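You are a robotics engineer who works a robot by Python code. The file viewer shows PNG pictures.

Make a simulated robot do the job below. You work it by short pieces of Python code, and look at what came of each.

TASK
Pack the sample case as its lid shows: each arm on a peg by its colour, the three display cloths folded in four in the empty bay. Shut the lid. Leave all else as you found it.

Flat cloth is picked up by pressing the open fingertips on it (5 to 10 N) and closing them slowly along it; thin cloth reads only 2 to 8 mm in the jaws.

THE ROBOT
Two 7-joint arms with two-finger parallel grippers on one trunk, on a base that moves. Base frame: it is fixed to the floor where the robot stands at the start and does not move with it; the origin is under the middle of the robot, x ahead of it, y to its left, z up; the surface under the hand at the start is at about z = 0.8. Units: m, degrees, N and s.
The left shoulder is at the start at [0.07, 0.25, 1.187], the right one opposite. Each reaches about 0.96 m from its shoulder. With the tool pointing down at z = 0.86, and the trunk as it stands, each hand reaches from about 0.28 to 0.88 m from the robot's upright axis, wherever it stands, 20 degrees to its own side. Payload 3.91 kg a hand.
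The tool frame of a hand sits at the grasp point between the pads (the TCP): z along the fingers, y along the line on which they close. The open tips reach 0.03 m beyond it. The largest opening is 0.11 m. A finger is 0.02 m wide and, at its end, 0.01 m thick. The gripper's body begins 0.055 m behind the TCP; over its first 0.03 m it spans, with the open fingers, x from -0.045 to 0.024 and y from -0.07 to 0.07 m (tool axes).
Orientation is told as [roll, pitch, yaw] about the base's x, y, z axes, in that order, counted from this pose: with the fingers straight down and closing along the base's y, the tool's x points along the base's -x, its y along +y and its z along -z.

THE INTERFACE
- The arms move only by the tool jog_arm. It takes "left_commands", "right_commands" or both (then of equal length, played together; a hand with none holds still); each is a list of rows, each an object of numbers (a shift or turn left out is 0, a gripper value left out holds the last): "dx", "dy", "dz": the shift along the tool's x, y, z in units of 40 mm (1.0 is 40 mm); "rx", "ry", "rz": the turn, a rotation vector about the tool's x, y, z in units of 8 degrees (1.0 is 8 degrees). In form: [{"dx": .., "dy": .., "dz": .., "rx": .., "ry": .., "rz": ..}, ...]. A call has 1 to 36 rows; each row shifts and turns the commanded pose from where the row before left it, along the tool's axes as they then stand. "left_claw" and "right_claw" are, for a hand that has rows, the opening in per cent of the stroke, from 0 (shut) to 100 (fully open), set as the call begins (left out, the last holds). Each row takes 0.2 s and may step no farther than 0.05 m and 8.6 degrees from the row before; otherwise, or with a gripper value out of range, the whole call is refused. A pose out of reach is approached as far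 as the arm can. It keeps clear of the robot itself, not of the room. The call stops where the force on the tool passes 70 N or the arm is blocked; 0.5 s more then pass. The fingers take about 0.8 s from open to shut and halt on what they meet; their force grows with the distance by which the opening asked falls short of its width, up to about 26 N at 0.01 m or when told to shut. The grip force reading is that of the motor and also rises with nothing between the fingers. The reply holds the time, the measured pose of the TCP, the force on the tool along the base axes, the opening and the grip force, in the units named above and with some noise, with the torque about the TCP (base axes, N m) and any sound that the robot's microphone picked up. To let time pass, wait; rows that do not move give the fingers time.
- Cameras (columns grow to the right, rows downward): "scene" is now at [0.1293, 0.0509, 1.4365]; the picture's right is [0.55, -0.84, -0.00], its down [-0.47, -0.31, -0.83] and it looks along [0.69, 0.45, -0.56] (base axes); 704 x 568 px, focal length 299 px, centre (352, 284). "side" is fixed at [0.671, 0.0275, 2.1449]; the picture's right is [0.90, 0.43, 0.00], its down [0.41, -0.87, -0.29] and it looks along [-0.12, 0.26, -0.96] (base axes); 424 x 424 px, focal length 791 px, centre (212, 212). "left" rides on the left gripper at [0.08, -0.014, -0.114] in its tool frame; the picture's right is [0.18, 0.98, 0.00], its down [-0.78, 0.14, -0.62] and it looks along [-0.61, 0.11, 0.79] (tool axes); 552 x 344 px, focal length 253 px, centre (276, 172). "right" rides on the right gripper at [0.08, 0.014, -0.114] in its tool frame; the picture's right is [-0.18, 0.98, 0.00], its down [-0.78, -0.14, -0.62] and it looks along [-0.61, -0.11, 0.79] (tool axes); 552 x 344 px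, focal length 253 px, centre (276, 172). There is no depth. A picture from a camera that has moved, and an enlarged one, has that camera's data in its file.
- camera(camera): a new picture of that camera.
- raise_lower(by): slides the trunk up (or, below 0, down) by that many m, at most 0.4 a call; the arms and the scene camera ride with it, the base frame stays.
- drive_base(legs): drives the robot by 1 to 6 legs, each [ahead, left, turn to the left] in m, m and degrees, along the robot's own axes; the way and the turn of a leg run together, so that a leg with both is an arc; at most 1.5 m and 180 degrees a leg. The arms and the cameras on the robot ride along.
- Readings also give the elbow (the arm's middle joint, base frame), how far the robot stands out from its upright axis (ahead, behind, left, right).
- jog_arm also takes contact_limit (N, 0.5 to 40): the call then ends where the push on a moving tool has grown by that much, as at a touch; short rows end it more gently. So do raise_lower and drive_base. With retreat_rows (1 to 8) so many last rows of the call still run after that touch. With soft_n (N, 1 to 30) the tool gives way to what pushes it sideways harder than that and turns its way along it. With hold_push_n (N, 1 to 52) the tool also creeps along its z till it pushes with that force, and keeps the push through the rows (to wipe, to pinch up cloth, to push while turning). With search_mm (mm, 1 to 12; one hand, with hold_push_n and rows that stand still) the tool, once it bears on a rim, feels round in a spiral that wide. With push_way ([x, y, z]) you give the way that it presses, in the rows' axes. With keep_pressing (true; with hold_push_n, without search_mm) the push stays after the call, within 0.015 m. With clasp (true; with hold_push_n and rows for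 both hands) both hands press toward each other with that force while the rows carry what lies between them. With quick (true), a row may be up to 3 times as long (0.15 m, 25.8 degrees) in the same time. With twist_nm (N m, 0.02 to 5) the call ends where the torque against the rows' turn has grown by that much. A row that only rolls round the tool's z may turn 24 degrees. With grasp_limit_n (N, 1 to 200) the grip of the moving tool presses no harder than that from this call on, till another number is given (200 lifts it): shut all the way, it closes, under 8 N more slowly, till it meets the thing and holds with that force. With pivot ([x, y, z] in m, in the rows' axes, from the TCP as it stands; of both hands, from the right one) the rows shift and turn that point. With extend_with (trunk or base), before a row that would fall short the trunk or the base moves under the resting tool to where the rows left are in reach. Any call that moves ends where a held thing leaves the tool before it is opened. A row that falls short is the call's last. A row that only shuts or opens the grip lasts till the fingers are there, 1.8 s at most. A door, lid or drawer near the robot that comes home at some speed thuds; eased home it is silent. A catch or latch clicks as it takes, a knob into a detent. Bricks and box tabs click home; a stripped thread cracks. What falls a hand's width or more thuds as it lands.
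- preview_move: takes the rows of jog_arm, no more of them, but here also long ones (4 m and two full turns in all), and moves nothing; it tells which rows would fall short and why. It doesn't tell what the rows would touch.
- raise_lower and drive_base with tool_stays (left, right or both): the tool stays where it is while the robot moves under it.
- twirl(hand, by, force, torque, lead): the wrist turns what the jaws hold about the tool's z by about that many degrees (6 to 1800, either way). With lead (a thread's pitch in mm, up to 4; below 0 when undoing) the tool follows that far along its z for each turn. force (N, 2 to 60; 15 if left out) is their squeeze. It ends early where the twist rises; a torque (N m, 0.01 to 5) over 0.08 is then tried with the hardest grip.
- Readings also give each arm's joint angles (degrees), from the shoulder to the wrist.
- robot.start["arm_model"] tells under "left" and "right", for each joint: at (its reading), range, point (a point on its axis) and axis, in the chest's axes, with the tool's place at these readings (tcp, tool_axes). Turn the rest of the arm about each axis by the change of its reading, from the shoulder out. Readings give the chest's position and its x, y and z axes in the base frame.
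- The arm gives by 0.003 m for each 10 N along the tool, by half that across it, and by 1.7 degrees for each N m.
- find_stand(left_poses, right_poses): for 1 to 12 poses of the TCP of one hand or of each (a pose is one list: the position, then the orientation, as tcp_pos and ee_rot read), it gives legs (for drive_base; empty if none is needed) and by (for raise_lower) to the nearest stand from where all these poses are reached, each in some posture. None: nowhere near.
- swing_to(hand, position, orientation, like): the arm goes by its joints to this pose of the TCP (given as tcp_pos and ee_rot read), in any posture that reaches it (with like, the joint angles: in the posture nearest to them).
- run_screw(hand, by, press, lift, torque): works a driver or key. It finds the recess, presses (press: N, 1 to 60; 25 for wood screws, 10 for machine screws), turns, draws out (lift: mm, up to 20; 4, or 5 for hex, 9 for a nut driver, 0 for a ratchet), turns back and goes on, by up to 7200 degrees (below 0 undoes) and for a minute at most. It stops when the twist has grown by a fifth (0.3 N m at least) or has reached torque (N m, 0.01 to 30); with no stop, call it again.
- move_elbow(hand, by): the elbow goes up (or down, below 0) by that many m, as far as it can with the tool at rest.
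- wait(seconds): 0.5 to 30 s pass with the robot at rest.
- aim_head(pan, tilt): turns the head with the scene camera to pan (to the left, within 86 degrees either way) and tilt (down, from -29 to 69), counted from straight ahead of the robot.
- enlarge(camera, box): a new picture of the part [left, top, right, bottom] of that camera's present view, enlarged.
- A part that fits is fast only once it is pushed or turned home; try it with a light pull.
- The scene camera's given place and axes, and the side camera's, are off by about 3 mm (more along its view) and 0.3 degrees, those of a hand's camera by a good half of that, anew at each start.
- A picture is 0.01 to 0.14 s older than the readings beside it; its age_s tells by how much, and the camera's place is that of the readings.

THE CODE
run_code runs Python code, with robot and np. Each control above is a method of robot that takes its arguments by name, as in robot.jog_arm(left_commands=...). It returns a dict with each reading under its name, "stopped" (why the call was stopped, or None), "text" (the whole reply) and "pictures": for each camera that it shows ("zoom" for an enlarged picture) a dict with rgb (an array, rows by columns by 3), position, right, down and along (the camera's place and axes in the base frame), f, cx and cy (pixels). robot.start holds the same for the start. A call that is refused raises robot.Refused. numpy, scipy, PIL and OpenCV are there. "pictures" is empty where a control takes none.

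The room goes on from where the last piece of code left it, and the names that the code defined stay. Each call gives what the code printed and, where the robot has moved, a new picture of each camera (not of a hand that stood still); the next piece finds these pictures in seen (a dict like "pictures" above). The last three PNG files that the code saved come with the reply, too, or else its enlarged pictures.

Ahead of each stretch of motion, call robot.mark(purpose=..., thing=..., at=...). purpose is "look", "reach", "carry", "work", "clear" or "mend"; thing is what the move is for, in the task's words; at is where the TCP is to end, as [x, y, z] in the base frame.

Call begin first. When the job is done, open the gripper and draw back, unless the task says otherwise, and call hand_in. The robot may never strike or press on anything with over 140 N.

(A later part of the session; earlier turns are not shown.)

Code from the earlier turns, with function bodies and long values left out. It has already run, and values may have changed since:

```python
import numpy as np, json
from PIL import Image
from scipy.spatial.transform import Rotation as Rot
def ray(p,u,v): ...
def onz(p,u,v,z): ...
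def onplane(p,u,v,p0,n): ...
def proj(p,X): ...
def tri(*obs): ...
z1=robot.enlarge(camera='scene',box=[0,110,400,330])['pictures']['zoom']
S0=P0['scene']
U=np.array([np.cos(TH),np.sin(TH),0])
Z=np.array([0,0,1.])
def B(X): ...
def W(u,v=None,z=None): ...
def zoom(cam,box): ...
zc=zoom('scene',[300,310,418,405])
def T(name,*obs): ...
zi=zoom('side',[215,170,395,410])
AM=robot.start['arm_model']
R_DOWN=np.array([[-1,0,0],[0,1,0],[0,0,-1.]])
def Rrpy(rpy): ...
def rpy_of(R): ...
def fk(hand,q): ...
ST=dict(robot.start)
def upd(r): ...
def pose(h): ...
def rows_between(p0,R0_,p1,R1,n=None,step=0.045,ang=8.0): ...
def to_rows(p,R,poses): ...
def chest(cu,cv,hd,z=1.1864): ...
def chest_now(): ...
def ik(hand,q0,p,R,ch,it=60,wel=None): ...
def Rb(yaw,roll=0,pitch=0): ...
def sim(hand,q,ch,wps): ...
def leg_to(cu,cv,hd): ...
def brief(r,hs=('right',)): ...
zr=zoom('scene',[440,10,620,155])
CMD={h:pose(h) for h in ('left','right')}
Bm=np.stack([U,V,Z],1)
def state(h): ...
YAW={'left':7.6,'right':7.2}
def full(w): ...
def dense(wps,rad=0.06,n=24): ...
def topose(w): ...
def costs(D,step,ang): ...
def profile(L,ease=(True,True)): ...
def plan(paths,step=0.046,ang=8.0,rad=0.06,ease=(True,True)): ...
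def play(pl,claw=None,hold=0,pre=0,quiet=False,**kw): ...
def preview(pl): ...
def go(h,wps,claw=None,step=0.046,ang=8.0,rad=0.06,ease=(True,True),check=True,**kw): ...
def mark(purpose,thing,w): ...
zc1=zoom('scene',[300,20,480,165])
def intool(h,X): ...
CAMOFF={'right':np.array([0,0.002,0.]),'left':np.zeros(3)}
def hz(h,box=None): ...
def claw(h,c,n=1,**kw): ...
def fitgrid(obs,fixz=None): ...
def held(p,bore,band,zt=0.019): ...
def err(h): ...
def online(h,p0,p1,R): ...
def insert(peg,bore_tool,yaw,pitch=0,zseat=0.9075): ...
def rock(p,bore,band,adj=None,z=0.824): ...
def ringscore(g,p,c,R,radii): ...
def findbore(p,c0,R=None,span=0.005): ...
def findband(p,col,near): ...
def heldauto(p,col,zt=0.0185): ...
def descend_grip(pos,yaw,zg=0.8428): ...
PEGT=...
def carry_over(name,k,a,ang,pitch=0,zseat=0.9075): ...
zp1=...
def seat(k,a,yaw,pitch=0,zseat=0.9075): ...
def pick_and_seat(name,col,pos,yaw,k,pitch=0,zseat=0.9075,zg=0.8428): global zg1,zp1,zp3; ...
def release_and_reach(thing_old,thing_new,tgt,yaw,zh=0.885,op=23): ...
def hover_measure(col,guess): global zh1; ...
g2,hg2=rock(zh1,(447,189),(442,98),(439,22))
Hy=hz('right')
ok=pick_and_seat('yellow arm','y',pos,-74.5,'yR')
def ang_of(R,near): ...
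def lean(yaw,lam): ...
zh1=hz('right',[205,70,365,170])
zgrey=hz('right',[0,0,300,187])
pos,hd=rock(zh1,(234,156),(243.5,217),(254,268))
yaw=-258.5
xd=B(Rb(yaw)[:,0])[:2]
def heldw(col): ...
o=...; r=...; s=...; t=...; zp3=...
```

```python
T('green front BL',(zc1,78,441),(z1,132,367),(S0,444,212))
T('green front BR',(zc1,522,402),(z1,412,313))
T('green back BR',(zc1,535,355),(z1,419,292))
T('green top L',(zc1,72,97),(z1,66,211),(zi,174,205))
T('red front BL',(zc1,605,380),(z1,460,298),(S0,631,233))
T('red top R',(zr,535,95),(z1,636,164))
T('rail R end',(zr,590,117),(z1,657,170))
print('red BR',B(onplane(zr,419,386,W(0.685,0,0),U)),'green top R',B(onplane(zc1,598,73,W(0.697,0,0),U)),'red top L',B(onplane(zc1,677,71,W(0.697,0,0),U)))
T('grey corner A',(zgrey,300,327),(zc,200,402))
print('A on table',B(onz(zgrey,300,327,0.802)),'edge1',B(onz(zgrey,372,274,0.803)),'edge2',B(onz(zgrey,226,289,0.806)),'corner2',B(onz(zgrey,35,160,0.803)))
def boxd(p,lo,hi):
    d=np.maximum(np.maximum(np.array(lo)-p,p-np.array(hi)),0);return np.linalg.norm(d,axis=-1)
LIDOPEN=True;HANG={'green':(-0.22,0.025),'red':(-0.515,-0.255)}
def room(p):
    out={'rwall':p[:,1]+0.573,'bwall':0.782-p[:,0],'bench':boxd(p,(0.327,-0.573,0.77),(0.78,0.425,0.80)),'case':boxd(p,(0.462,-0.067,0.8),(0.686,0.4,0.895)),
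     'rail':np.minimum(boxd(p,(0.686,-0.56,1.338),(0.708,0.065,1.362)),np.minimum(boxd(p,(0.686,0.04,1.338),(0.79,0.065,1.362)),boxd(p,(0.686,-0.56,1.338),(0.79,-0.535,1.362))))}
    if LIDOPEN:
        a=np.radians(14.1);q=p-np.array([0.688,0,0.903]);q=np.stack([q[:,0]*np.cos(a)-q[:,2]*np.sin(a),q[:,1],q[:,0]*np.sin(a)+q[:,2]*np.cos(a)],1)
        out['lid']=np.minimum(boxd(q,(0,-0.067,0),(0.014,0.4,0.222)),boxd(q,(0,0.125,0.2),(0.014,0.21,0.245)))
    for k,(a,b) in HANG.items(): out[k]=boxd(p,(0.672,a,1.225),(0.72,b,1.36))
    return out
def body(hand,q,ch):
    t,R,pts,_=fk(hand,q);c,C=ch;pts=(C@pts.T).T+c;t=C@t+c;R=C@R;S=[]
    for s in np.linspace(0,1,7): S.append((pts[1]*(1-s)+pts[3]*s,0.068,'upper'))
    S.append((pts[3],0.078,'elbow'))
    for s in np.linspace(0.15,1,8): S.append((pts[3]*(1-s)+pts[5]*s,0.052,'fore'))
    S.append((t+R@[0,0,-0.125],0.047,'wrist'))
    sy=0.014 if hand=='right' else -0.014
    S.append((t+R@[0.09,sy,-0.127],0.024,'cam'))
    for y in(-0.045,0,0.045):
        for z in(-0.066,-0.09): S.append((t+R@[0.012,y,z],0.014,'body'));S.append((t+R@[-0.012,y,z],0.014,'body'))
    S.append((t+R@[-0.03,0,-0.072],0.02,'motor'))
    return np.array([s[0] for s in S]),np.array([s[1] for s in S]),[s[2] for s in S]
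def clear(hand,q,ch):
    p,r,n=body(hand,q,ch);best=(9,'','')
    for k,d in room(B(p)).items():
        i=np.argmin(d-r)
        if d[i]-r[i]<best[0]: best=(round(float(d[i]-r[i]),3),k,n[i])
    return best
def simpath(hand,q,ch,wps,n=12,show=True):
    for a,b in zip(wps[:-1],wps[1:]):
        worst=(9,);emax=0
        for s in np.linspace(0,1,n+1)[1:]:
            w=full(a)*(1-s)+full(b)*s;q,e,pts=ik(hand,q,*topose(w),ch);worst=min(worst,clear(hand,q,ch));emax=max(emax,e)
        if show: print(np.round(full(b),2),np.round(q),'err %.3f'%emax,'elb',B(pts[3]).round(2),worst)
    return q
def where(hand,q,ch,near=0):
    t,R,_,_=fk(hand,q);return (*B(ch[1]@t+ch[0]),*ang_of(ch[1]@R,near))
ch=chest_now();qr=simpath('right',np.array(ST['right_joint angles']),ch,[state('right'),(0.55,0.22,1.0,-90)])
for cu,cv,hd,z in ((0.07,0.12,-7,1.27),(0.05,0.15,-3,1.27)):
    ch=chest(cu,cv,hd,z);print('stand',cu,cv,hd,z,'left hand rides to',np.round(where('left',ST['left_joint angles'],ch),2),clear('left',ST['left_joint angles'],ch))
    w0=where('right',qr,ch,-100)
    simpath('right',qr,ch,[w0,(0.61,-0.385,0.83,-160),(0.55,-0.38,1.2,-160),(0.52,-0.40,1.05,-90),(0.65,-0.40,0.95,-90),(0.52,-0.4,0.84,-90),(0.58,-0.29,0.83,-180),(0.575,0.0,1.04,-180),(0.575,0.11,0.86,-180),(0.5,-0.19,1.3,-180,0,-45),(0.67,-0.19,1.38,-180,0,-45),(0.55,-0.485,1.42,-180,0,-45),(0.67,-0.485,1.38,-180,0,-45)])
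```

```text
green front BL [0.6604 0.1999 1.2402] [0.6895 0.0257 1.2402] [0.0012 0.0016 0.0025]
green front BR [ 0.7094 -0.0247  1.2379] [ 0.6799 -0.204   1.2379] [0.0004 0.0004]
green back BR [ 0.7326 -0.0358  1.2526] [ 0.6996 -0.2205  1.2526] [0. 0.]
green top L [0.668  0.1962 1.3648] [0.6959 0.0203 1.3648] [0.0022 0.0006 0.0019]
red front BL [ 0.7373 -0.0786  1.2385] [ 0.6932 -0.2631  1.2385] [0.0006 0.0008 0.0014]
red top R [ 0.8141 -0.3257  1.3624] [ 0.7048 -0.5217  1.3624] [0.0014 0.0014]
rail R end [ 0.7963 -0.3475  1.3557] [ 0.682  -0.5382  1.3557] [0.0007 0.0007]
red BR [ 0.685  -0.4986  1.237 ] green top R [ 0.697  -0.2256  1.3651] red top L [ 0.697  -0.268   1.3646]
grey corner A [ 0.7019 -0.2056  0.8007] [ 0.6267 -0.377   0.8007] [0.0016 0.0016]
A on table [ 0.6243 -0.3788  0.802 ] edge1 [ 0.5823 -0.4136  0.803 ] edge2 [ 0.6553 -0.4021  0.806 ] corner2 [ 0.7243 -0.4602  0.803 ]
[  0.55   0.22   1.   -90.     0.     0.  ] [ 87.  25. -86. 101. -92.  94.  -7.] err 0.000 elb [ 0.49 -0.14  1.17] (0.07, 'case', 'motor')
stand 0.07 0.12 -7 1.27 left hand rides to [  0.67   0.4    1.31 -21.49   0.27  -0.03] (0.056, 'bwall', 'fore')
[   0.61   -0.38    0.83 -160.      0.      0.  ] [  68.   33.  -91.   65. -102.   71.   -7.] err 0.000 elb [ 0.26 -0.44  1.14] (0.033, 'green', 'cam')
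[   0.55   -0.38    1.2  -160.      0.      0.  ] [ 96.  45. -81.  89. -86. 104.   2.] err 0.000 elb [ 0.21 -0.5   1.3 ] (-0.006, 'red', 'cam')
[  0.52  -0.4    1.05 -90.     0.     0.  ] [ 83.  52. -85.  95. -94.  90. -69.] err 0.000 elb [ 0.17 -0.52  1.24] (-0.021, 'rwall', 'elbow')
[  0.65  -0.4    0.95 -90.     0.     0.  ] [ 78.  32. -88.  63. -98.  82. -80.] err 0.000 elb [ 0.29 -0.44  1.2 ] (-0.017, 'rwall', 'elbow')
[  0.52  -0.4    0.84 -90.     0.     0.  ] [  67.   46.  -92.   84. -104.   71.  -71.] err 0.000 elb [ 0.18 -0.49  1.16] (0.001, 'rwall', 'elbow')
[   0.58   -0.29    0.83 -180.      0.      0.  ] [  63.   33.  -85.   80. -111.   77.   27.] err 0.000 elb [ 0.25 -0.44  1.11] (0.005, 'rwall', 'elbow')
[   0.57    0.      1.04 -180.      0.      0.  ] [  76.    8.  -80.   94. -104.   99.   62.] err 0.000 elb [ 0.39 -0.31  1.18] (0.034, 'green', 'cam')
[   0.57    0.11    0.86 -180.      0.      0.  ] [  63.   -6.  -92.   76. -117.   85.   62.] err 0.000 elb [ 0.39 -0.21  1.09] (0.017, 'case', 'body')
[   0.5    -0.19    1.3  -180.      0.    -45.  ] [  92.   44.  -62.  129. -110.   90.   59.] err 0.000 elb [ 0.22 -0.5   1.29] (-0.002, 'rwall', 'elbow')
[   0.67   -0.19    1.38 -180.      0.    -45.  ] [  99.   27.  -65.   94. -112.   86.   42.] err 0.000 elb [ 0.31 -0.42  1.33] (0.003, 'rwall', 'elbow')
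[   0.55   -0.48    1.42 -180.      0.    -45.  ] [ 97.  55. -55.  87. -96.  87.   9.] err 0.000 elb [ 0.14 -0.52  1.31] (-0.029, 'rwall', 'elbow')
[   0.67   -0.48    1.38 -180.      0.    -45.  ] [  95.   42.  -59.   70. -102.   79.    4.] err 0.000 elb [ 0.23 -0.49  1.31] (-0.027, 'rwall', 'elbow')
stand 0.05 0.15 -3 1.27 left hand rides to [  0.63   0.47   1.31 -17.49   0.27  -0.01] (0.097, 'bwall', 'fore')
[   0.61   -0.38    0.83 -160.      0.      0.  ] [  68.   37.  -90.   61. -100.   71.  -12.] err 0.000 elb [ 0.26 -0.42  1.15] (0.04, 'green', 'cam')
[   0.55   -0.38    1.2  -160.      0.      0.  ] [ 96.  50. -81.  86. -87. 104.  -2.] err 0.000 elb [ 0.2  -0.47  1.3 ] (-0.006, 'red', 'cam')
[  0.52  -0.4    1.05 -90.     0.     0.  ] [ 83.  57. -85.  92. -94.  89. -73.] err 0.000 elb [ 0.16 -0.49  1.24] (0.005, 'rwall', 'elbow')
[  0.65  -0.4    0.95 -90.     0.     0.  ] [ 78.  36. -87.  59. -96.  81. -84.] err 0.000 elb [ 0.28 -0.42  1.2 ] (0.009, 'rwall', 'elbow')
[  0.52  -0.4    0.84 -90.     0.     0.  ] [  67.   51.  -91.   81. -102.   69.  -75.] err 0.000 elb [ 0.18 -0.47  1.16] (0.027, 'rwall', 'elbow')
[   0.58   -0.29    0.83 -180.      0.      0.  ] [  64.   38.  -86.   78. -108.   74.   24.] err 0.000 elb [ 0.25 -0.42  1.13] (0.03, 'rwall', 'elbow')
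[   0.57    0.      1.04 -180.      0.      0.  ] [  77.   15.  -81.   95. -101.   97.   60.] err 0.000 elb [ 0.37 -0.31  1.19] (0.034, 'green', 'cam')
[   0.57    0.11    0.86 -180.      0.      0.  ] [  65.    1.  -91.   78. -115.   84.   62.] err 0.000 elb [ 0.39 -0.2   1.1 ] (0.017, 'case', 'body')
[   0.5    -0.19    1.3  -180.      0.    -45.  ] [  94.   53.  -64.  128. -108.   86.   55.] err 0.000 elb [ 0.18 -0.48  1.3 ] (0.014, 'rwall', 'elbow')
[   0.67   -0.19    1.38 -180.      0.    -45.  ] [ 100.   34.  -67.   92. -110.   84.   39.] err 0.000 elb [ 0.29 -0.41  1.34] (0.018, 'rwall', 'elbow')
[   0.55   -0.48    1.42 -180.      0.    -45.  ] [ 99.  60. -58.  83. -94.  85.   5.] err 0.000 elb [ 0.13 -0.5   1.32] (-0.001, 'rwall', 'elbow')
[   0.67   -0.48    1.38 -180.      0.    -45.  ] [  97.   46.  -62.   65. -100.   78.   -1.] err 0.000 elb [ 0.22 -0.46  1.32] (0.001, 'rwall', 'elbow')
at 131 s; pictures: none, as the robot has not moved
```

```python
def iks(hand,w,ch,N=60,seed=0):
    rng=np.random.default_rng(seed);rg=np.array(AM[hand]['range']);out=[]
    for _ in range(N):
        q0=rg[:,0]+(rg[:,1]-rg[:,0])*rng.uniform(0.1,0.9,7)
        q,e,pts=ik(hand,q0,*topose(full(w)),ch,it=80)
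        if e<5e-4: out.append((q,B(pts[3]),clear(hand,q,ch),np.min(np.minimum(q-rg[:,0],rg[:,1]-q))))
    return out
ch=chest(0.06,0.13,-5,1.27)
print('RIGHT')
q,e,pts=ik('right',[125,15,-130,70,-50,60,-20],*topose(full((0.62,-0.385,0.83,-130))),ch);print(q.round(),e,B(pts[3]))
simpath('right',q,ch,[(0.62,-0.385,0.83,-130),(0.52,-0.35,1.2,-110),(0.50,-0.35,1.05,-90),(0.65,-0.35,0.95,-90),(0.52,-0.35,0.84,-90),(0.58,-0.245,0.83,-180),(0.555,-0.05,1.04,-180),(0.575,0.11,0.87,-180),(0.5,0.0,1.1,-180,0,-30),(0.5,-0.19,1.38,-180,0,-45),(0.67,-0.2,1.38,-180,0,-45),(0.5,-0.3,1.4,-180,0,-45),(0.5,-0.345,1.0,-180,0,-30),(0.65,-0.345,0.84,-180,0,-20),(0.5,-0.4,1.1,-180,0,-40),(0.55,-0.495,1.42,-180,0,-45),(0.67,-0.495,1.38,-180,0,-45)])
print('LEFT')
for q0 in ([95,30,100,80,85,70,0],[95,30,100,80,-95,-70,0]):
  for yw in (0,180,-180):
    q,e,pts=ik('left',q0,*topose(full((0.52,-0.145,0.9,yw))),ch);print(q0,yw,q.round(),round(e,4),B(pts[3]).round(2),clear('left',q,ch))
for s in sorted(iks('left',(0.52,-0.145,0.9,0),ch),key=lambda s:s[0][0]): print(s[0].round(),s[1].round(2),s[2],round(s[3]))
```

```text
RIGHT
[  91.   24. -141.   61.  -59.   48.  -45.] 2.3484747319902905e-05 [ 0.3374 -0.3943  1.2595]
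[   0.52   -0.35    1.2  -110.      0.      0.  ] [ 136.   39. -139.   96.  -57.   73.  -53.] err 0.000 elb [ 0.17 -0.44  1.49] (0.045, 'red', 'cam')
[  0.5   -0.35   1.05 -90.     0.     0.  ] [ 123.   42. -142.  103.  -69.   59.  -66.] err 0.000 elb [ 0.2  -0.46  1.42] (0.033, 'rwall', 'elbow')
[  0.65  -0.35   0.95 -90.     0.     0.  ] [ 100.   24. -135.   67.  -62.   59.  -79.] err 0.000 elb [ 0.33 -0.4   1.32] (0.031, 'red', 'fore')
[  0.52  -0.35   0.84 -90.     0.     0.  ] [  99.   32. -146.   88.  -76.   41.  -65.] err 0.000 elb [ 0.29 -0.44  1.31] (0.048, 'red', 'fore')
[   0.58   -0.24    0.83 -180.      0.      0.  ] [  97.   16. -147.   82.  -67.   38.   31.] err 0.000 elb [ 0.37 -0.35  1.31] (0.065, 'rwall', 'elbow')
[   0.56   -0.05    1.04 -180.      0.      0.  ] [ 121.    4. -135.  100.  -57.   49.   51.] err 0.000 elb [ 0.36 -0.26  1.46] (0.04, 'green', 'cam')
[   0.57    0.11    0.87 -180.      0.      0.  ] [ 100.  -21. -139.   78.  -61.   43.   61.] err 0.000 elb [ 0.43 -0.11  1.32] (0.021, 'lid', 'cam')
[   0.5    0.     1.1 -180.     0.   -30. ] [ 150.  -14. -142.  125. -112.   18.  126.] err 0.000 elb [ 0.27 -0.1   1.6 ] (0.038, 'lid', 'cam')
[   0.5    -0.19    1.38 -180.      0.    -45.  ] [ 170.   32. -144.  121.  -67.   36.   48.] err 0.001 elb [ 0.04 -0.34  1.61] (0.137, 'green', 'cam')
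[   0.67   -0.2     1.38 -180.      0.    -45.  ] [ 148.   21. -138.   93.  -62.   37.   37.] err 0.000 elb [ 0.19 -0.32  1.58] (0.068, 'green', 'body')
[   0.5   -0.3    1.4 -180.     0.   -45. ] [ 168.   45. -146.  114.  -65.   44.   30.] err 0.000 elb [ 0.01 -0.42  1.55] (0.078, 'rwall', 'elbow')
[   0.5    -0.34    1.   -180.      0.    -30.  ] [ 120.   52. -147.  117. -119.   32.   58.] err 0.000 elb [ 0.15 -0.5   1.38] (-0.003, 'rwall', 'elbow')
[   0.65   -0.34    0.84 -180.      0.    -20.  ] [  93.   27. -139.   74.  -83.   27.   29.] err 0.000 elb [ 0.32 -0.41  1.27] (0.002, 'rwall', 'elbow')
[   0.5   -0.4    1.1 -180.     0.   -40. ] [ 133.   64. -147.  117. -108.   33.   41.] err 0.000 elb [ 0.05 -0.51  1.38] (-0.019, 'rwall', 'elbow')
[   0.55   -0.5     1.42 -180.      0.    -45.  ] [ 148.   56. -132.   84.  -63.   58.    0.] err 0.000 elb [ 0.06 -0.48  1.46] (-0.016, 'rwall', 'elbow')
[   0.67   -0.5     1.38 -180.      0.    -45.  ] [ 132.   43. -128.   67.  -57.   51.   -5.] err 0.000 elb [ 0.17 -0.45  1.47] (0.017, 'rwall', 'elbow')
LEFT
[95, 30, 100, 80, 85, 70, 0] 0 [133. -23. 147. 135. 111.  26. 162.] 0.6604 [0.42 0.11 1.51] (0.106, 'lid', 'body')
[95, 30, 100, 80, 85, 70, 0] 180 [133. -23. 147. 134. 110.  27. -18.] 0.6568 [0.42 0.11 1.51] (0.104, 'lid', 'body')
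[95, 30, 100, 80, 85, 70, 0] -180 [133. -23. 147. 134. 110.  27. -18.] 0.6568 [0.42 0.11 1.51] (0.104, 'lid', 'body')
[95, 30, 100, 80, -95, -70, 0] 0 [133. -23. 147. 134. -70. -27. -18.] 0.6568 [0.42 0.11 1.51] (0.104, 'lid', 'body')
[95, 30, 100, 80, -95, -70, 0] 180 [133. -23. 147. 135. -69. -26. 162.] 0.6592 [0.42 0.11 1.51] (0.105, 'lid', 'body')
[95, 30, 100, 80, -95, -70, 0] -180 [133. -23. 147. 135. -69. -26. 162.] 0.6592 [0.42 0.11 1.51] (0.105, 'lid', 'body')
[  37.   -9.  -48.   82.   23. -113.   74.] [0.41 0.19 0.97] (0.007, 'case', 'elbow') 2
[  37.   -8.  -48.   82. -156.  112. -106.] [0.42 0.19 0.97] (0.007, 'case', 'elbow') 3
[  41.   -5.  -54.   82.   31. -110.   79.] [0.44 0.2  0.98] (0.009, 'case', 'elbow') 5
[  43.   -4.  -57.   82.   35. -108.   81.] [0.45 0.21 0.99] (0.016, 'case', 'elbow') 7
[  45.   -3.  -59.   82.   38. -107.   84.] [0.47 0.21 1.  ] (0.025, 'case', 'elbow') 8
[  49.   -0.  -65.   82. -135.  103.  -92.] [0.49 0.22 1.02] (0.046, 'case', 'elbow') 12
[  57.    2.  -75.   82. -125.   97.  -87.] [0.52 0.22 1.06] (0.064, 'case', 'body') 18
[  58.    3.  -77.   82. -123.   95.  -86.] [0.53 0.22 1.07] (0.064, 'case', 'body') 20
[  61.    3.  -81.   82. -119.   93.  -84.] [0.54 0.23 1.08] (0.064, 'case', 'body') 22
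[ 64.   4. -84.  82.  64. -90.  97.] [0.55 0.22 1.1 ] (0.064, 'case', 'body') 25
[ 66.   4. -87.  82.  67. -88.  98.] [0.55 0.22 1.11] (0.064, 'case', 'body') 27
[  71.    4.  -93.   82. -108.   83.  -80.] [0.56 0.22 1.14] (0.064, 'case', 'body') 27
[ 72.   4. -95.  82.  73. -82. 100.] [0.57 0.22 1.15] (0.064, 'case', 'body') 27
[ 72.   4. -95.  82.  74. -82. 100.] [0.57 0.22 1.15] (0.064, 'case', 'body') 27
[  77.    3. -101.   82.   78.  -77.  102.] [0.57 0.21 1.18] (0.064, 'case', 'body') 26
[  83.    2. -108.   82.   85.  -71.  103.] [0.58 0.2  1.21] (0.064, 'case', 'body') 25
[  90.   -2. -119.   82.   95.  -62.  103.] [0.57 0.18 1.26] (0.064, 'case', 'body') 21
[  97.   -6. -128.   82.  105.  -53.  101.] [0.56 0.15 1.31] (0.064, 'case', 'body') 17
[  98.   -7. -130.   82.  -73.   51.  -80.] [0.55 0.15 1.32] (0.064, 'case', 'body') 16
[ 103.  -11. -136.   82.  -64.   45.  -83.] [0.53 0.12 1.34] (0.064, 'case', 'body') 11
[ 103.  -12. -137.   82.  -63.   45.  -84.] [0.53 0.12 1.35] (0.064, 'case', 'body') 10
at 131 s; pictures: none, as the robot has not moved
```

```python
import itertools,time
KR=[(0.62,-0.385,0.83,-130),(0.54,-0.33,1.2,-110),(0.52,-0.345,1.0,-90),(0.52,-0.345,0.84,-90),(0.65,-0.345,0.92,-90),(0.675,-0.495,1.375,-180,0,-40),(0.58,-0.45,1.45,-180,0,-30),(0.55,-0.345,1.25,-180,0,-15),(0.54,-0.345,0.97,-180,0,-15)]
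KL=[(0.52,-0.145,0.84,-90),(0.65,-0.145,0.92,-90),(0.675,-0.29,1.375,-180,0,-40),(0.55,-0.145,1.25,-180,0,-15),(0.58,-0.22,0.84,-90)]
sh={h:np.array(AM[h]['point'][1]) for h in AM}
def elbows(h,w,ch,phi):
    p,R=topose(full(w));wr=p-R[:,2]*0.19;s=ch[1]@sh[h]+ch[0];d=wr-s;L=np.linalg.norm(d)
    if L>0.774: return L,None
    a=d/L;side=np.cross(Z,a)*(1 if h=='left' else -1);side/=np.linalg.norm(side);up=np.cross(a,side)*(1 if h=='left' else -1)
    e=(s+wr)/2+np.sqrt(0.388**2-L*L/4)*(np.cos(phi)*side+np.sin(phi)*up);return L,B(e)
res=[]
for cu,cv,hd,z in itertools.product(np.arange(0,0.161,0.02),np.arange(0.0,0.25,0.02),np.arange(-30,20,4),(1.24,1.28,1.32)):
    ch=chest(cu,cv,hd,z);Lm=0;cl=9
    for h,K in (('right',KR),('left',KL)):
        for w in K:
            L,e=elbows(h,w,ch,np.radians(25));Lm=max(Lm,L)
            if e is not None: cl=min(cl,e[1]+0.573-0.078 if h=='right' else 0.72-e[0]-0.078)
    if Lm<0.735: res.append((round(cl,3),round(Lm,3),round(cu,2),round(cv,2),hd,z))
res.sort(reverse=True)
for x in res[:14]: print(x)
```

```text
(np.float64(0.035), np.float64(0.732), np.float64(0.06), np.float64(0.14), np.int64(-14), 1.28)
(np.float64(0.029), np.float64(0.734), np.float64(0.08), np.float64(0.16), np.int64(-14), 1.32)
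(np.float64(0.022), np.float64(0.727), np.float64(0.08), np.float64(0.14), np.int64(-14), 1.32)
(np.float64(0.021), np.float64(0.728), np.float64(0.08), np.float64(0.14), np.int64(-10), 1.32)
(np.float64(0.019), np.float64(0.73), np.float64(0.06), np.float64(0.12), np.int64(-14), 1.24)
(np.float64(0.019), np.float64(0.721), np.float64(0.06), np.float64(0.12), np.int64(-14), 1.28)
(np.float64(0.018), np.float64(0.724), np.float64(0.08), np.float64(0.14), np.int64(-14), 1.28)
(np.float64(0.015), np.float64(0.732), np.float64(0.1), np.float64(0.14), np.int64(-10), 1.28)
(np.float64(0.015), np.float64(0.719), np.float64(0.1), np.float64(0.14), np.int64(-10), 1.32)
(np.float64(0.013), np.float64(0.731), np.float64(0.06), np.float64(0.1), np.int64(-18), 1.28)
(np.float64(0.013), np.float64(0.727), np.float64(0.06), np.float64(0.1), np.int64(-18), 1.24)
(np.float64(0.013), np.float64(0.719), np.float64(0.08), np.float64(0.12), np.int64(-14), 1.32)
(np.float64(0.012), np.float64(0.722), np.float64(0.08), np.float64(0.12), np.int64(-14), 1.24)
(np.float64(0.012), np.float64(0.707), np.float64(0.08), np.float64(0.12), np.int64(-14), 1.28)
at 131 s; pictures: none, as the robot has not moved
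```

```python
s=state('right')
mark('clear','green arm',(0.54,0.22,1.0))
r=robot.jog_arm(right_commands=[{'dx':0.}],right_claw=27);upd(r)
r=go('right',[(s[0],s[1]-0.004,0.96,*s[3:]),(0.54,0.22,1.0,-100)],rad=0.03)
zs3=zoom('scene',[170,290,300,395]);zs5=zoom('side',[135,110,285,260])
print(ST['chest position'],ST['left_joint angles'])
ch=chest_now();ch2=chest(0.06,0.135,-14,1.28)
for q0 in ([95,50,-110,125,95,-75,30],):
    q,e,pts=ik('left',q0,*topose(full((0.365,0.44,1.10,10))),ch);print(q.round(),e,B(pts[3]),clear('left',q,ch))
    print('after drive',np.round(where('left',q,ch2),2),clear('left',q,ch2))
    QL=q
    for s_ in np.linspace(0,1,9):
        qq=np.array(ST['left_joint angles'])*(1-s_)+q*s_;print(np.round(where('left',qq,ch),2),B((ch[1]@fk('left',qq)[2][3])+ch[0]).round(2),clear('left',qq,ch))
    simpath('left',q,ch2,[where('left',q,ch2),(0.55,-0.2,0.9,-90),(0.52,-0.145,1.05,-90),(0.65,-0.145,0.92,-90),(0.52,-0.145,0.84,-90),(0.5,-0.1,1.1,-130),(0.55,-0.005,1.45,-180,0,-40),(0.675,-0.005,1.375,-180,0,-40),(0.55,-0.145,1.3,-180,0,-15),(0.65,-0.145,0.85,-180,0,-15),(0.5,-0.2,1.1,-180,0,-20),(0.55,-0.29,1.45,-180,0,-40),(0.675,-0.29,1.375,-180,0,-40)])
```

```text
right rows 4 err mm [ 0.4 -1.6  0.2] rot err [-0.2 -0.1 -0.1]
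t 132.2 stopped None
right uvz [0.5404 0.2184 1.0002] yaw,roll,pitch [-99.9  -0.1  -0.2] F [ 0.1  0.2 -0.2] w 0.03 gf 0.0 q [87.3, 25.9, -85.0, 103.8, -91.8, 94.3, 5.1] elb [ 0.486 -0.149  1.165]
["right joints allow a turn about the tool's z of: [170.0, -170.0]"]
[-0.0483, 0.1936, 1.181] [-6.7, 119.2, 18.8, 103.0, 120.7, -93.6, 20.7]
[ 117.   52. -100.  133.  110.  -88.   81.] 2.2460444005995815e-06 [0.2289 0.7846 1.2988] (0.268, 'case', 'body')
after drive [  0.49   0.12   1.2  -26.1   -0.02  -0.21] (0.117, 'bwall', 'elbow')
[0.39 0.74 1.22 7.62 0.13 0.39] [0.03 0.8  1.38] (0.334, 'bwall', 'fore')
[ 0.36  0.76  1.18 18.26 -6.22 -2.23] [-0.01  0.82  1.33] (0.379, 'bwall', 'motor')
[  0.35   0.75   1.14  24.74 -13.46  -4.27] [-0.03  0.84  1.26] (0.394, 'bwall', 'motor')
[  0.36   0.71   1.11  26.82 -20.06  -4.87] [-0.01  0.85  1.21] (0.386, 'bwall', 'motor')
[  0.37   0.65   1.09  24.74 -24.37  -3.5 ] [0.03 0.85 1.17] (0.354, 'case', 'body')
[  0.39   0.58   1.09  19.78 -24.81  -0.72] [0.09 0.85 1.16] (0.307, 'case', 'body')
[  0.39   0.51   1.09  14.36 -20.57   1.71] [0.15 0.84 1.18] (0.279, 'case', 'body')
[  0.38   0.46   1.1   10.75 -11.96   2.09] [0.2  0.82 1.23] (0.268, 'case', 'motor')
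[ 0.37  0.44  1.1  10.    0.   -0.  ] [0.23 0.78 1.3 ] (0.268, 'case', 'body')
[  0.55  -0.2    0.9  -90.     0.     0.  ] [  83.    5. -110.   75.   88.  -69.   10.] err 0.000 elb [0.59 0.14 1.23] (0.041, 'green', 'fore')
[  0.52  -0.14   1.05 -90.     0.     0.  ] [  96.   14. -104.   96.   95.  -77.   19.] err 0.000 elb [0.62 0.2  1.32] (0.041, 'green', 'fore')
[  0.65  -0.14   0.92 -90.     0.     0.  ] [  85.   14. -108.   72.   91.  -70.   -2.] err 0.000 elb [0.62 0.2  1.24] (0.007, 'green', 'fore')
[  0.52  -0.14   0.84 -90.     0.     0.  ] [  79.    9. -114.   84.   81.  -64.   18.] err 0.000 elb [0.6  0.18 1.2 ] (0.02, 'green', 'fore')
[   0.5   -0.1    1.1 -130.     0.     0. ] [ 101.   20. -102.  106.   98.  -80.  -17.] err 0.000 elb [0.62 0.24 1.35] (0.054, 'case', 'body')
[   0.55   -0.      1.45 -180.      0.    -40.  ] [ 135.   27.  -91.  107.   95. -108.  -78.] err 0.000 elb [0.54 0.34 1.54] (0.075, 'rail', 'fore')
[   0.68   -0.      1.38 -180.      0.    -40.  ] [126.  33. -99. 103.  81. -98. -87.] err 0.000 elb [0.58 0.36 1.48] (0.062, 'green', 'body')
[   0.55   -0.14    1.3  -180.      0.    -15.  ] [116.  13. -92.  90. 101. -97. -76.] err 0.000 elb [0.58 0.21 1.45] (0.064, 'green', 'body')
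[   0.65   -0.14    0.85 -180.      0.    -15.  ] [  80.   11. -114.   74.   71.  -64.  -78.] err 0.000 elb [0.61 0.18 1.21] (-0.006, 'green', 'cam')
[   0.5   -0.2    1.1 -180.     0.   -20. ] [ 101.    3. -102.   93.   83.  -87.  -61.] err 0.000 elb [0.58 0.13 1.35] (0.038, 'case', 'body')
[   0.55   -0.29    1.45 -180.      0.    -40.  ] [ 126.  -14.  -94.   51.   85. -103.  -93.] err 0.000 elb [0.45 0.07 1.51] (0.049, 'rail', 'elbow')
[   0.68   -0.29    1.38 -180.      0.    -40.  ] [ 117.  -11. -100.   44.   80.  -93. -100.] err 0.000 elb [0.5  0.07 1.46] (0.062, 'red', 'body')
at 132 s; pictures: scene, right, side, 177_zoom.png, 178_zoom.png
```

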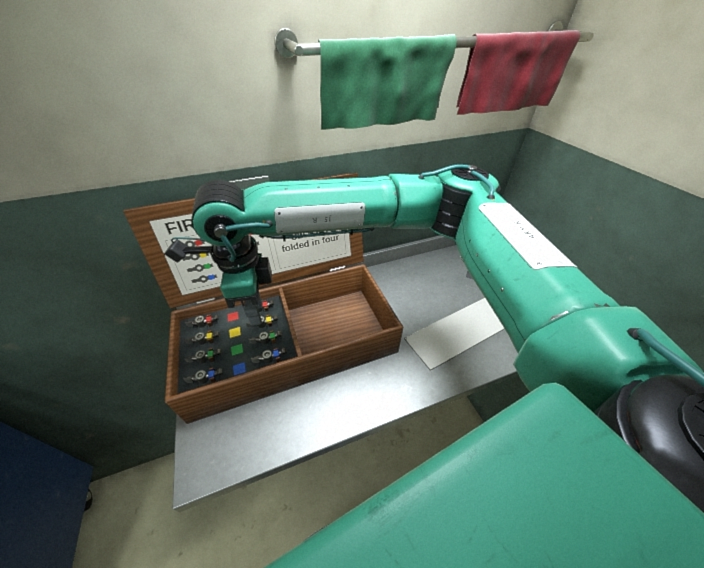

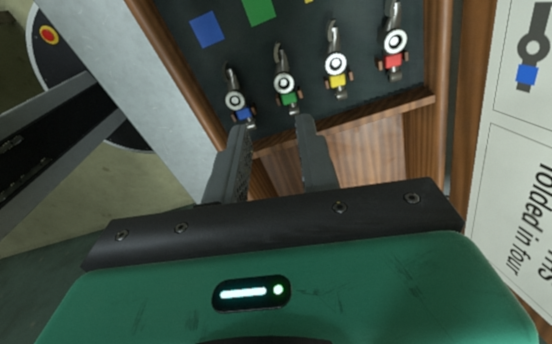

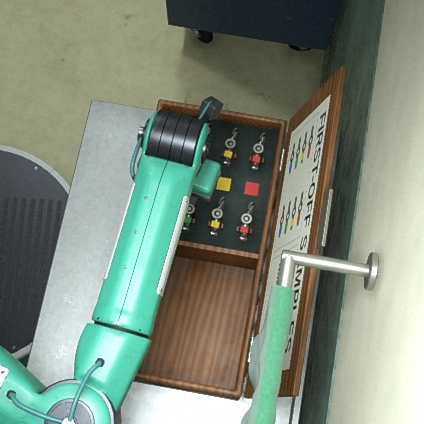

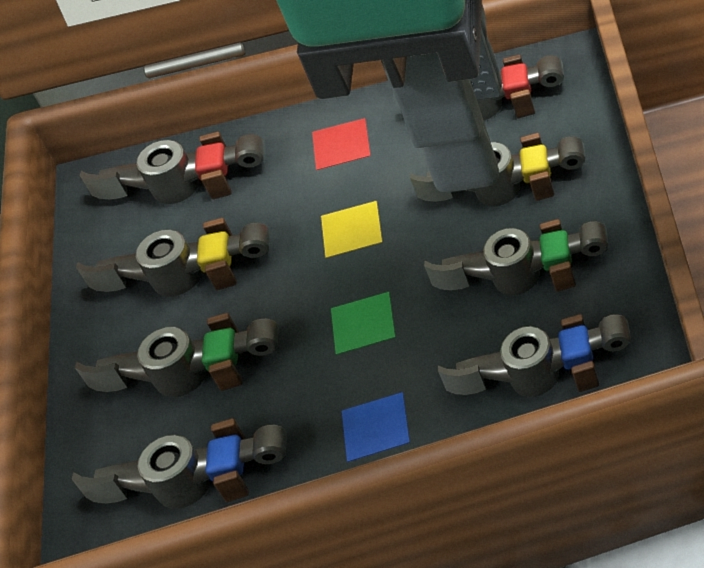

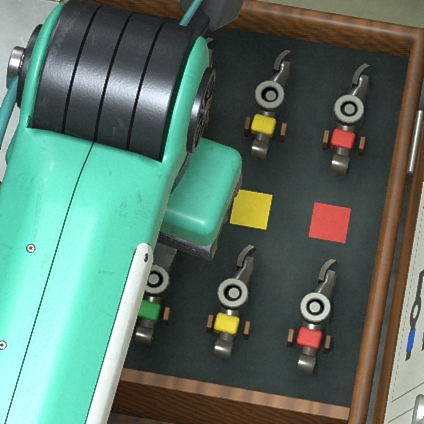

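```python
def sync(*hs):
    for h in hs:
        CMD[h]=pose(h);YAW[h]=state(h)[3]
ch=chest_now()
q,e,pts=ik('left',[100,55,-108,133,98,-78,80],*topose(full((0.365,0.44,1.10,0))),ch);print(q.round(),B(pts[3]))
p,R=topose(full((0.365,0.44,1.10,0)))
mark('reach','grey display cloth',(0.365,0.44,1.10))
r=robot.swing_to(hand='left',position=p.tolist(),orientation=rpy_of(R).tolist(),like=q.tolist());brief(r,('left',))
mark('reach','grey display cloth',(0.52,-0.165,1.10))
r=robot.raise_lower(by=0.10);upd(r)
lg=leg_to(0.06,0.135,-14);print(lg)
r=robot.drive_base(legs=[lg]);brief(r,('left','right'));print(r['robot x, y, heading'],r['chest position'])
YAW['left']=-36;YAW['right']=-136;sync('left','right')
r=robot.aim_head(pan=-12,tilt=42);upd(r)
```

```text
[115.  52. -97. 133. 110. -89.  72.] [0.232  0.7859 1.2894]
t 138.1 stopped None
left uvz [0.3645 0.44   1.1003] yaw,roll,pitch [ 0.  -0.3 -0.1] F [-0.1 -0.2 -0.4] w 0.1098 gf 0.1 q [112.6, 52.5, -93.9, 133.3, 109.5, -90.6, 73.1] elb [0.234 0.788 1.28 ]
[0.07291873795926834, -0.04850687628468693, -36.0]
t 142.2 stopped None
left uvz [0.5003 0.1196 1.2002] yaw,roll,pitch [-35.8  -0.2   0.1] F [-0.3  0.2 -0.1] w 0.1098 gf 0.0 q [112.8, 52.6, -94.2, 133.4, 109.4, -90.4, 73.0] elb [0.597 0.479 1.381]
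right uvz [ 0.5124 -0.1637  1.0995] yaw,roll,pitch [-135.7   -0.1    0. ] F [0.2 0.  0. ] w 0.03 gf 0.0 q [87.3, 25.9, -85.2, 103.9, -91.8, 94.1, 5.1] elb [ 0.252 -0.429  1.266]
[0.0229, 0.1464, -13.6] [0.0291, 0.1473, 1.2817]
at 143 s; pictures: scene, right, left, side
```

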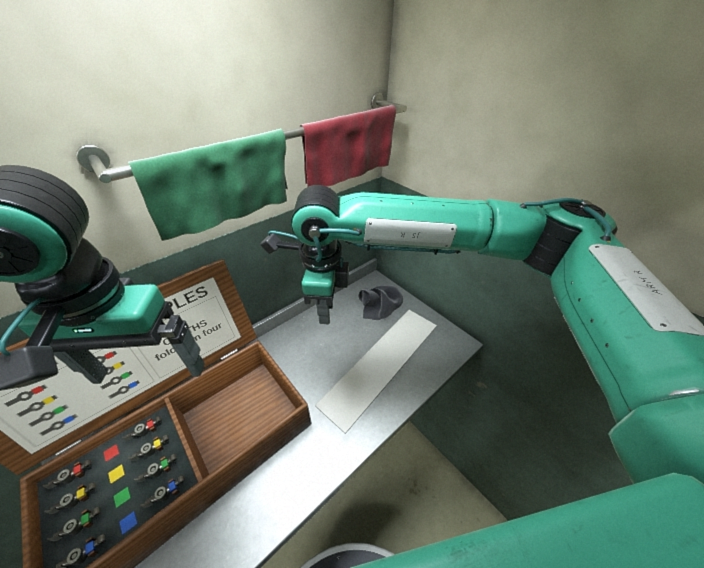

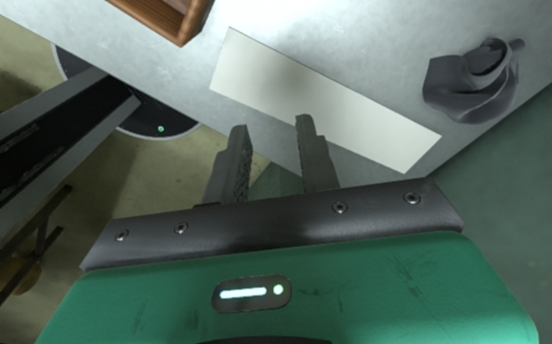

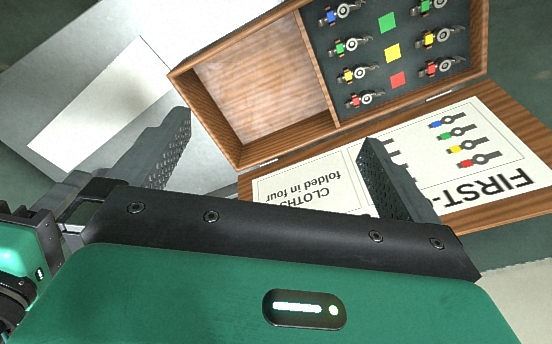

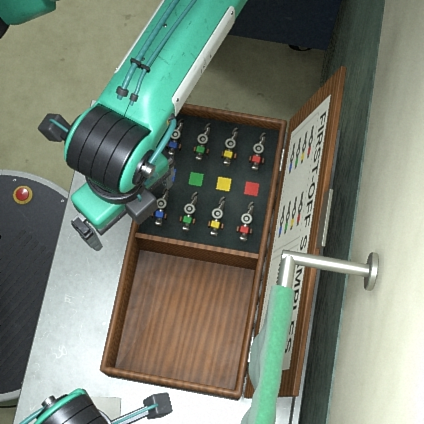

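```python
S4=seen['scene']
zq1=zoom('scene',[330,260,448,355])
zq2=hz('right',[400,20,552,140])
zl=hz('left',[150,80,420,250])
zrail=zoom('scene',[60,70,420,260])
def boost(p,name,g=0.6,scale=2):
    a=(255*(p['rgb']/255.)**g).astype(np.uint8);Image.fromarray(a).resize((a.shape[1]*scale,a.shape[0]*scale),Image.LANCZOS).save(name)
boost(zq1,'a.png',scale=1);boost(zq2,'b.png');Image.fromarray(zl['rgb']).save('c.png')
```

```text
at 143 s; pictures: a.png, b.png, c.png
```

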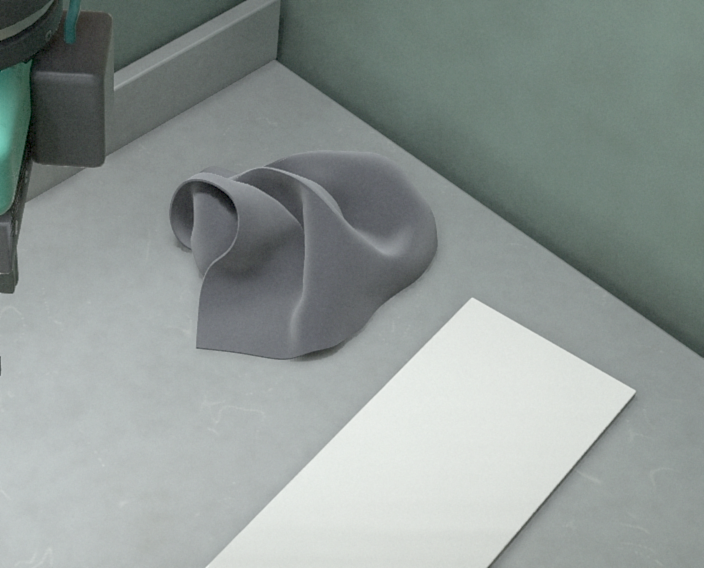

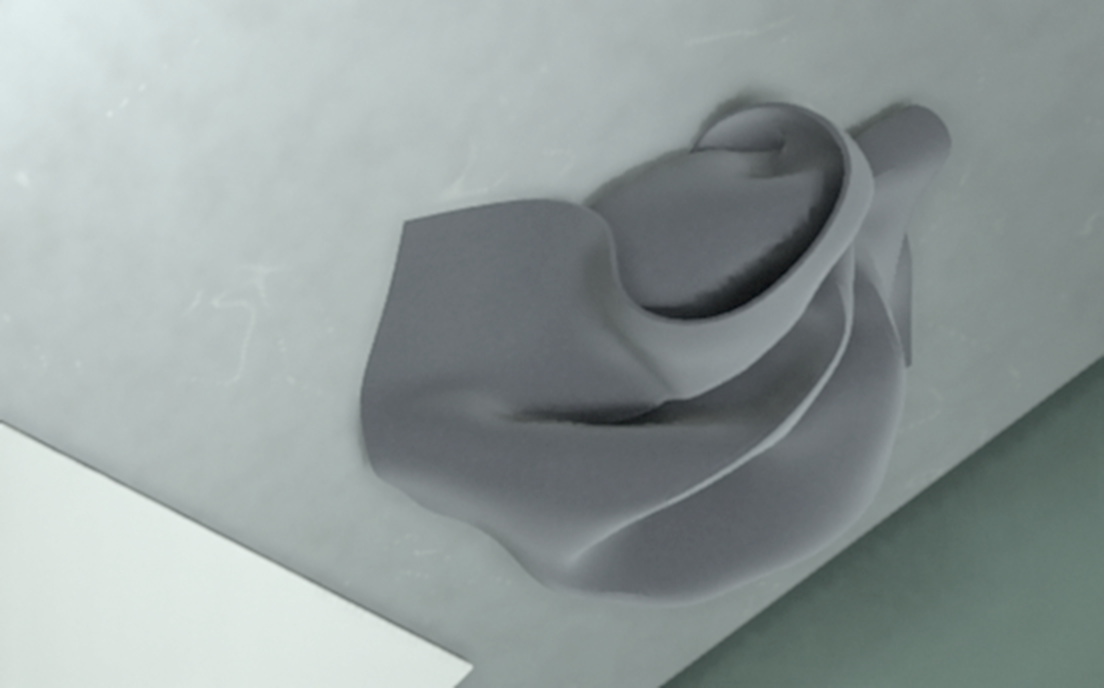

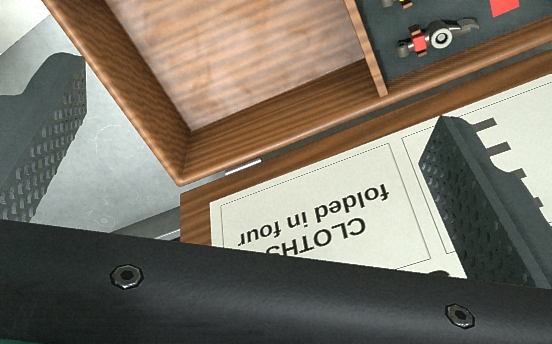

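```python
from PIL import ImageDraw
P,R=zl['tcp']
for uv in ((85,57),(443,117)): print('left tip',R.T@(onplane(zl,*uv,P+R[:,2]*0.03,R[:,2])-P))
T('A',(zq2,202,110.5),(zgrey,300,327),(zq1,197,348))
for uv in ((202,110.5),(275,100),(183,200),(270,205),(300,160)): print(uv,B(onz(zq2,*uv,0.802)))
def overlay(p,items,name,g=0.6,scale=2):
    a=(255*(p['rgb']/255.)**g).astype(np.uint8);im=Image.fromarray(a).resize((a.shape[1]*scale,a.shape[0]*scale),Image.LANCZOS);d=ImageDraw.Draw(im)
    for pts,col in items:
        uv=proj(p,np.array(pts))*scale
        if len(uv)==1: d.ellipse([uv[0,0]-3,uv[0,1]-3,uv[0,0]+3,uv[0,1]+3],outline=col)
        else: d.line([tuple(x) for x in uv],fill=col,width=1)
    im.save(name)
def tips(w,op,h=0.0):
    p,R=topose(full(w));out=[]
    for sg in(1,-1):
        out.append(([p+R@[x,sg*(op/2+y),0.03-h] for x,y in((-.01,0),(.01,0),(.01,.009),(-.01,.009),(-.01,0))],'yellow'))
    return out
wA=(0.624,-0.4035,0.832,-180)
it=tips(wA,0.028)+tips(wA,0.028,0.02)
overlay(zq2,it,'a.png');overlay(zgrey,it,'b.png');overlay(zq1,it,'c.png',scale=1)
```

```text
left tip [ 0.0083 -0.0537  0.03  ]
left tip [0.0079 0.0592 0.03  ]
A [ 0.7031 -0.2048  0.7994] [ 0.6281 -0.3765  0.7994] [0.0021 0.0021 0.0029]
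(202, 110.5) [ 0.6284 -0.3725  0.802 ]
(275, 100) [ 0.6533 -0.4001  0.802 ]
(183, 200) [ 0.5923 -0.4057  0.802 ]
(270, 205) [ 0.6187 -0.45    0.802 ]
(300, 160) [ 0.643  -0.4404  0.802 ]
at 143 s; pictures: a.png, b.png, c.png
```

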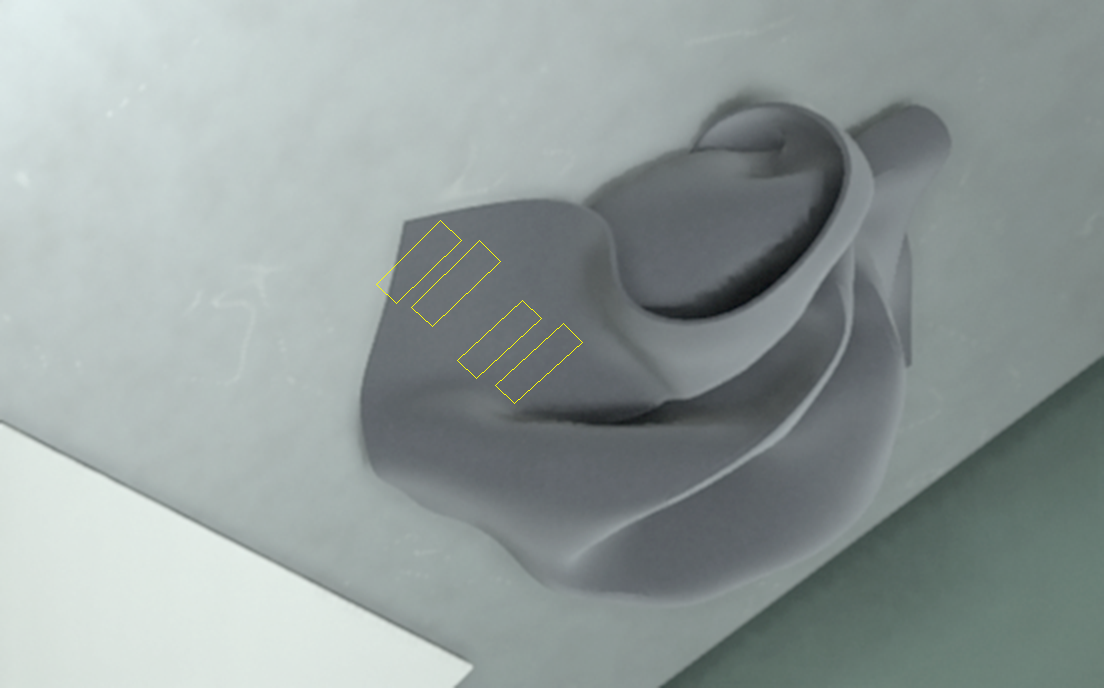

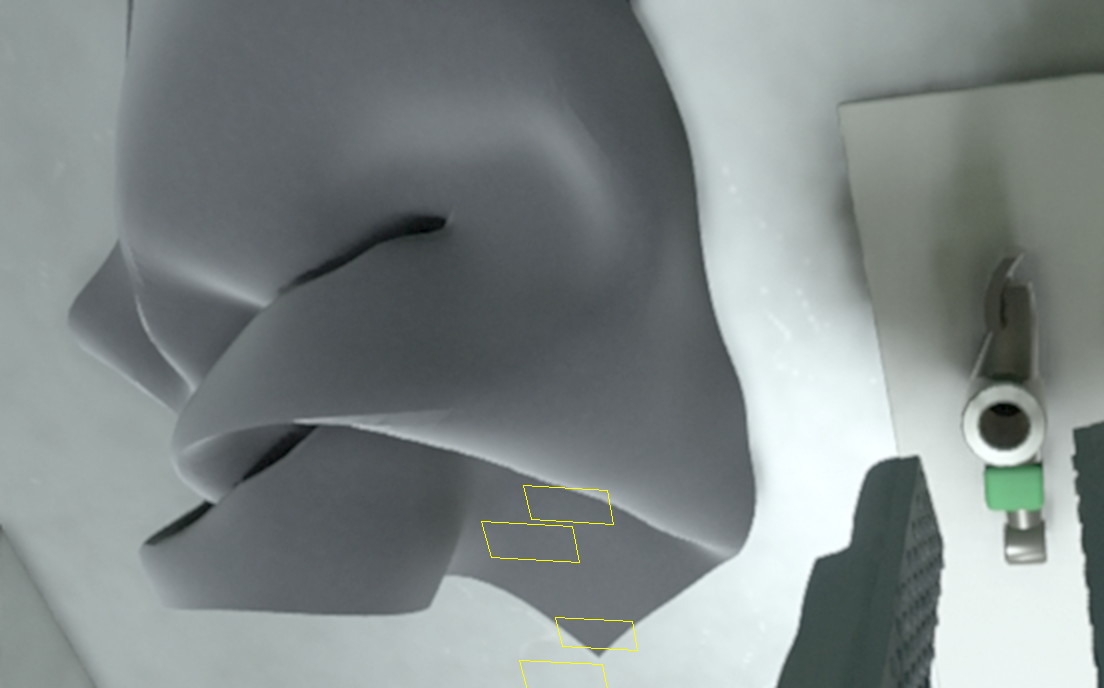

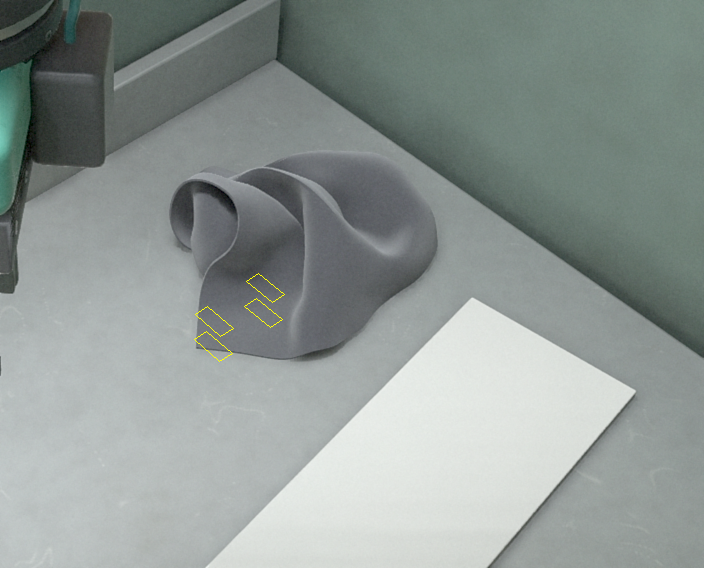

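```python
CAMOFF['left']=np.array([0.001,-0.0027,0])
def simplan(pl,show=True):
    ch=chest_now();out={}
    for h,ws in pl.items():
        q=np.array(ST[h+'_joint angles']);worst=(9,);emax=0;lim=999;rg=np.array(AM[h]['range'])
        for w in ws:
            q,e,pts=ik(h,q,*topose(w),ch);worst=min(worst,clear(h,q,ch));emax=max(emax,e);lim=min(lim,np.min(np.minimum(q-rg[:,0],rg[:,1]-q)))
        if show: print('sim',h,'n',len(ws),'q',q.round(),'err %.3f'%emax,'limit %.0f'%lim,'elb',B(pts[3]).round(2),worst)
        out[h]=worst[0]
    return out
def mv(paths,claw=None,step=0.046,ang=8.0,rad=0.06,ease=(True,True),mincl=0.008,dry=False,**kw):
    pl=plan(paths,step,ang,rad,ease);c=simplan(pl);t=preview(pl)
    if 'every row is in reach' not in t: print('PREVIEW',t)
    if dry: return pl
    if min(c.values())<mincl or 'every row is in reach' not in t: raise RuntimeError('not moved')
    return play(pl,claw,**kw)
mark('reach','grey display cloth',(0.625,-0.403,0.832))
r=mv({'right':[(0.62,-0.395,0.95,-178),(0.625,-0.403,0.848,-178)]})
zh1=hz('right',[170,60,400,203]);boost(zh1,'a.png')
```

```text
sim right n 11 q [  70.   18.  -89.   45. -100.   73.   -2.] err 0.000 limit 22 elb [ 0.27 -0.38  1.15] (0.038, 'green', 'cam')
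right rows 11 err mm [0.9 0.5 0. ] rot err [-0.2 -0.1 -0.2]
t 146.2 stopped None
right uvz [ 0.6259 -0.4025  0.848 ] yaw,roll,pitch [-177.8   -0.2    0.1] F [-0.1 -0.1  0.1] w 0.03 gf 0.1 q [70.0, 19.0, -88.7, 46.9, -100.8, 73.2, -1.3] elb [ 0.269 -0.386  1.151]
["right joints allow a turn about the tool's z of: [170.0, -170.0]"]
at 146 s; pictures: scene, right, side, a.png
```

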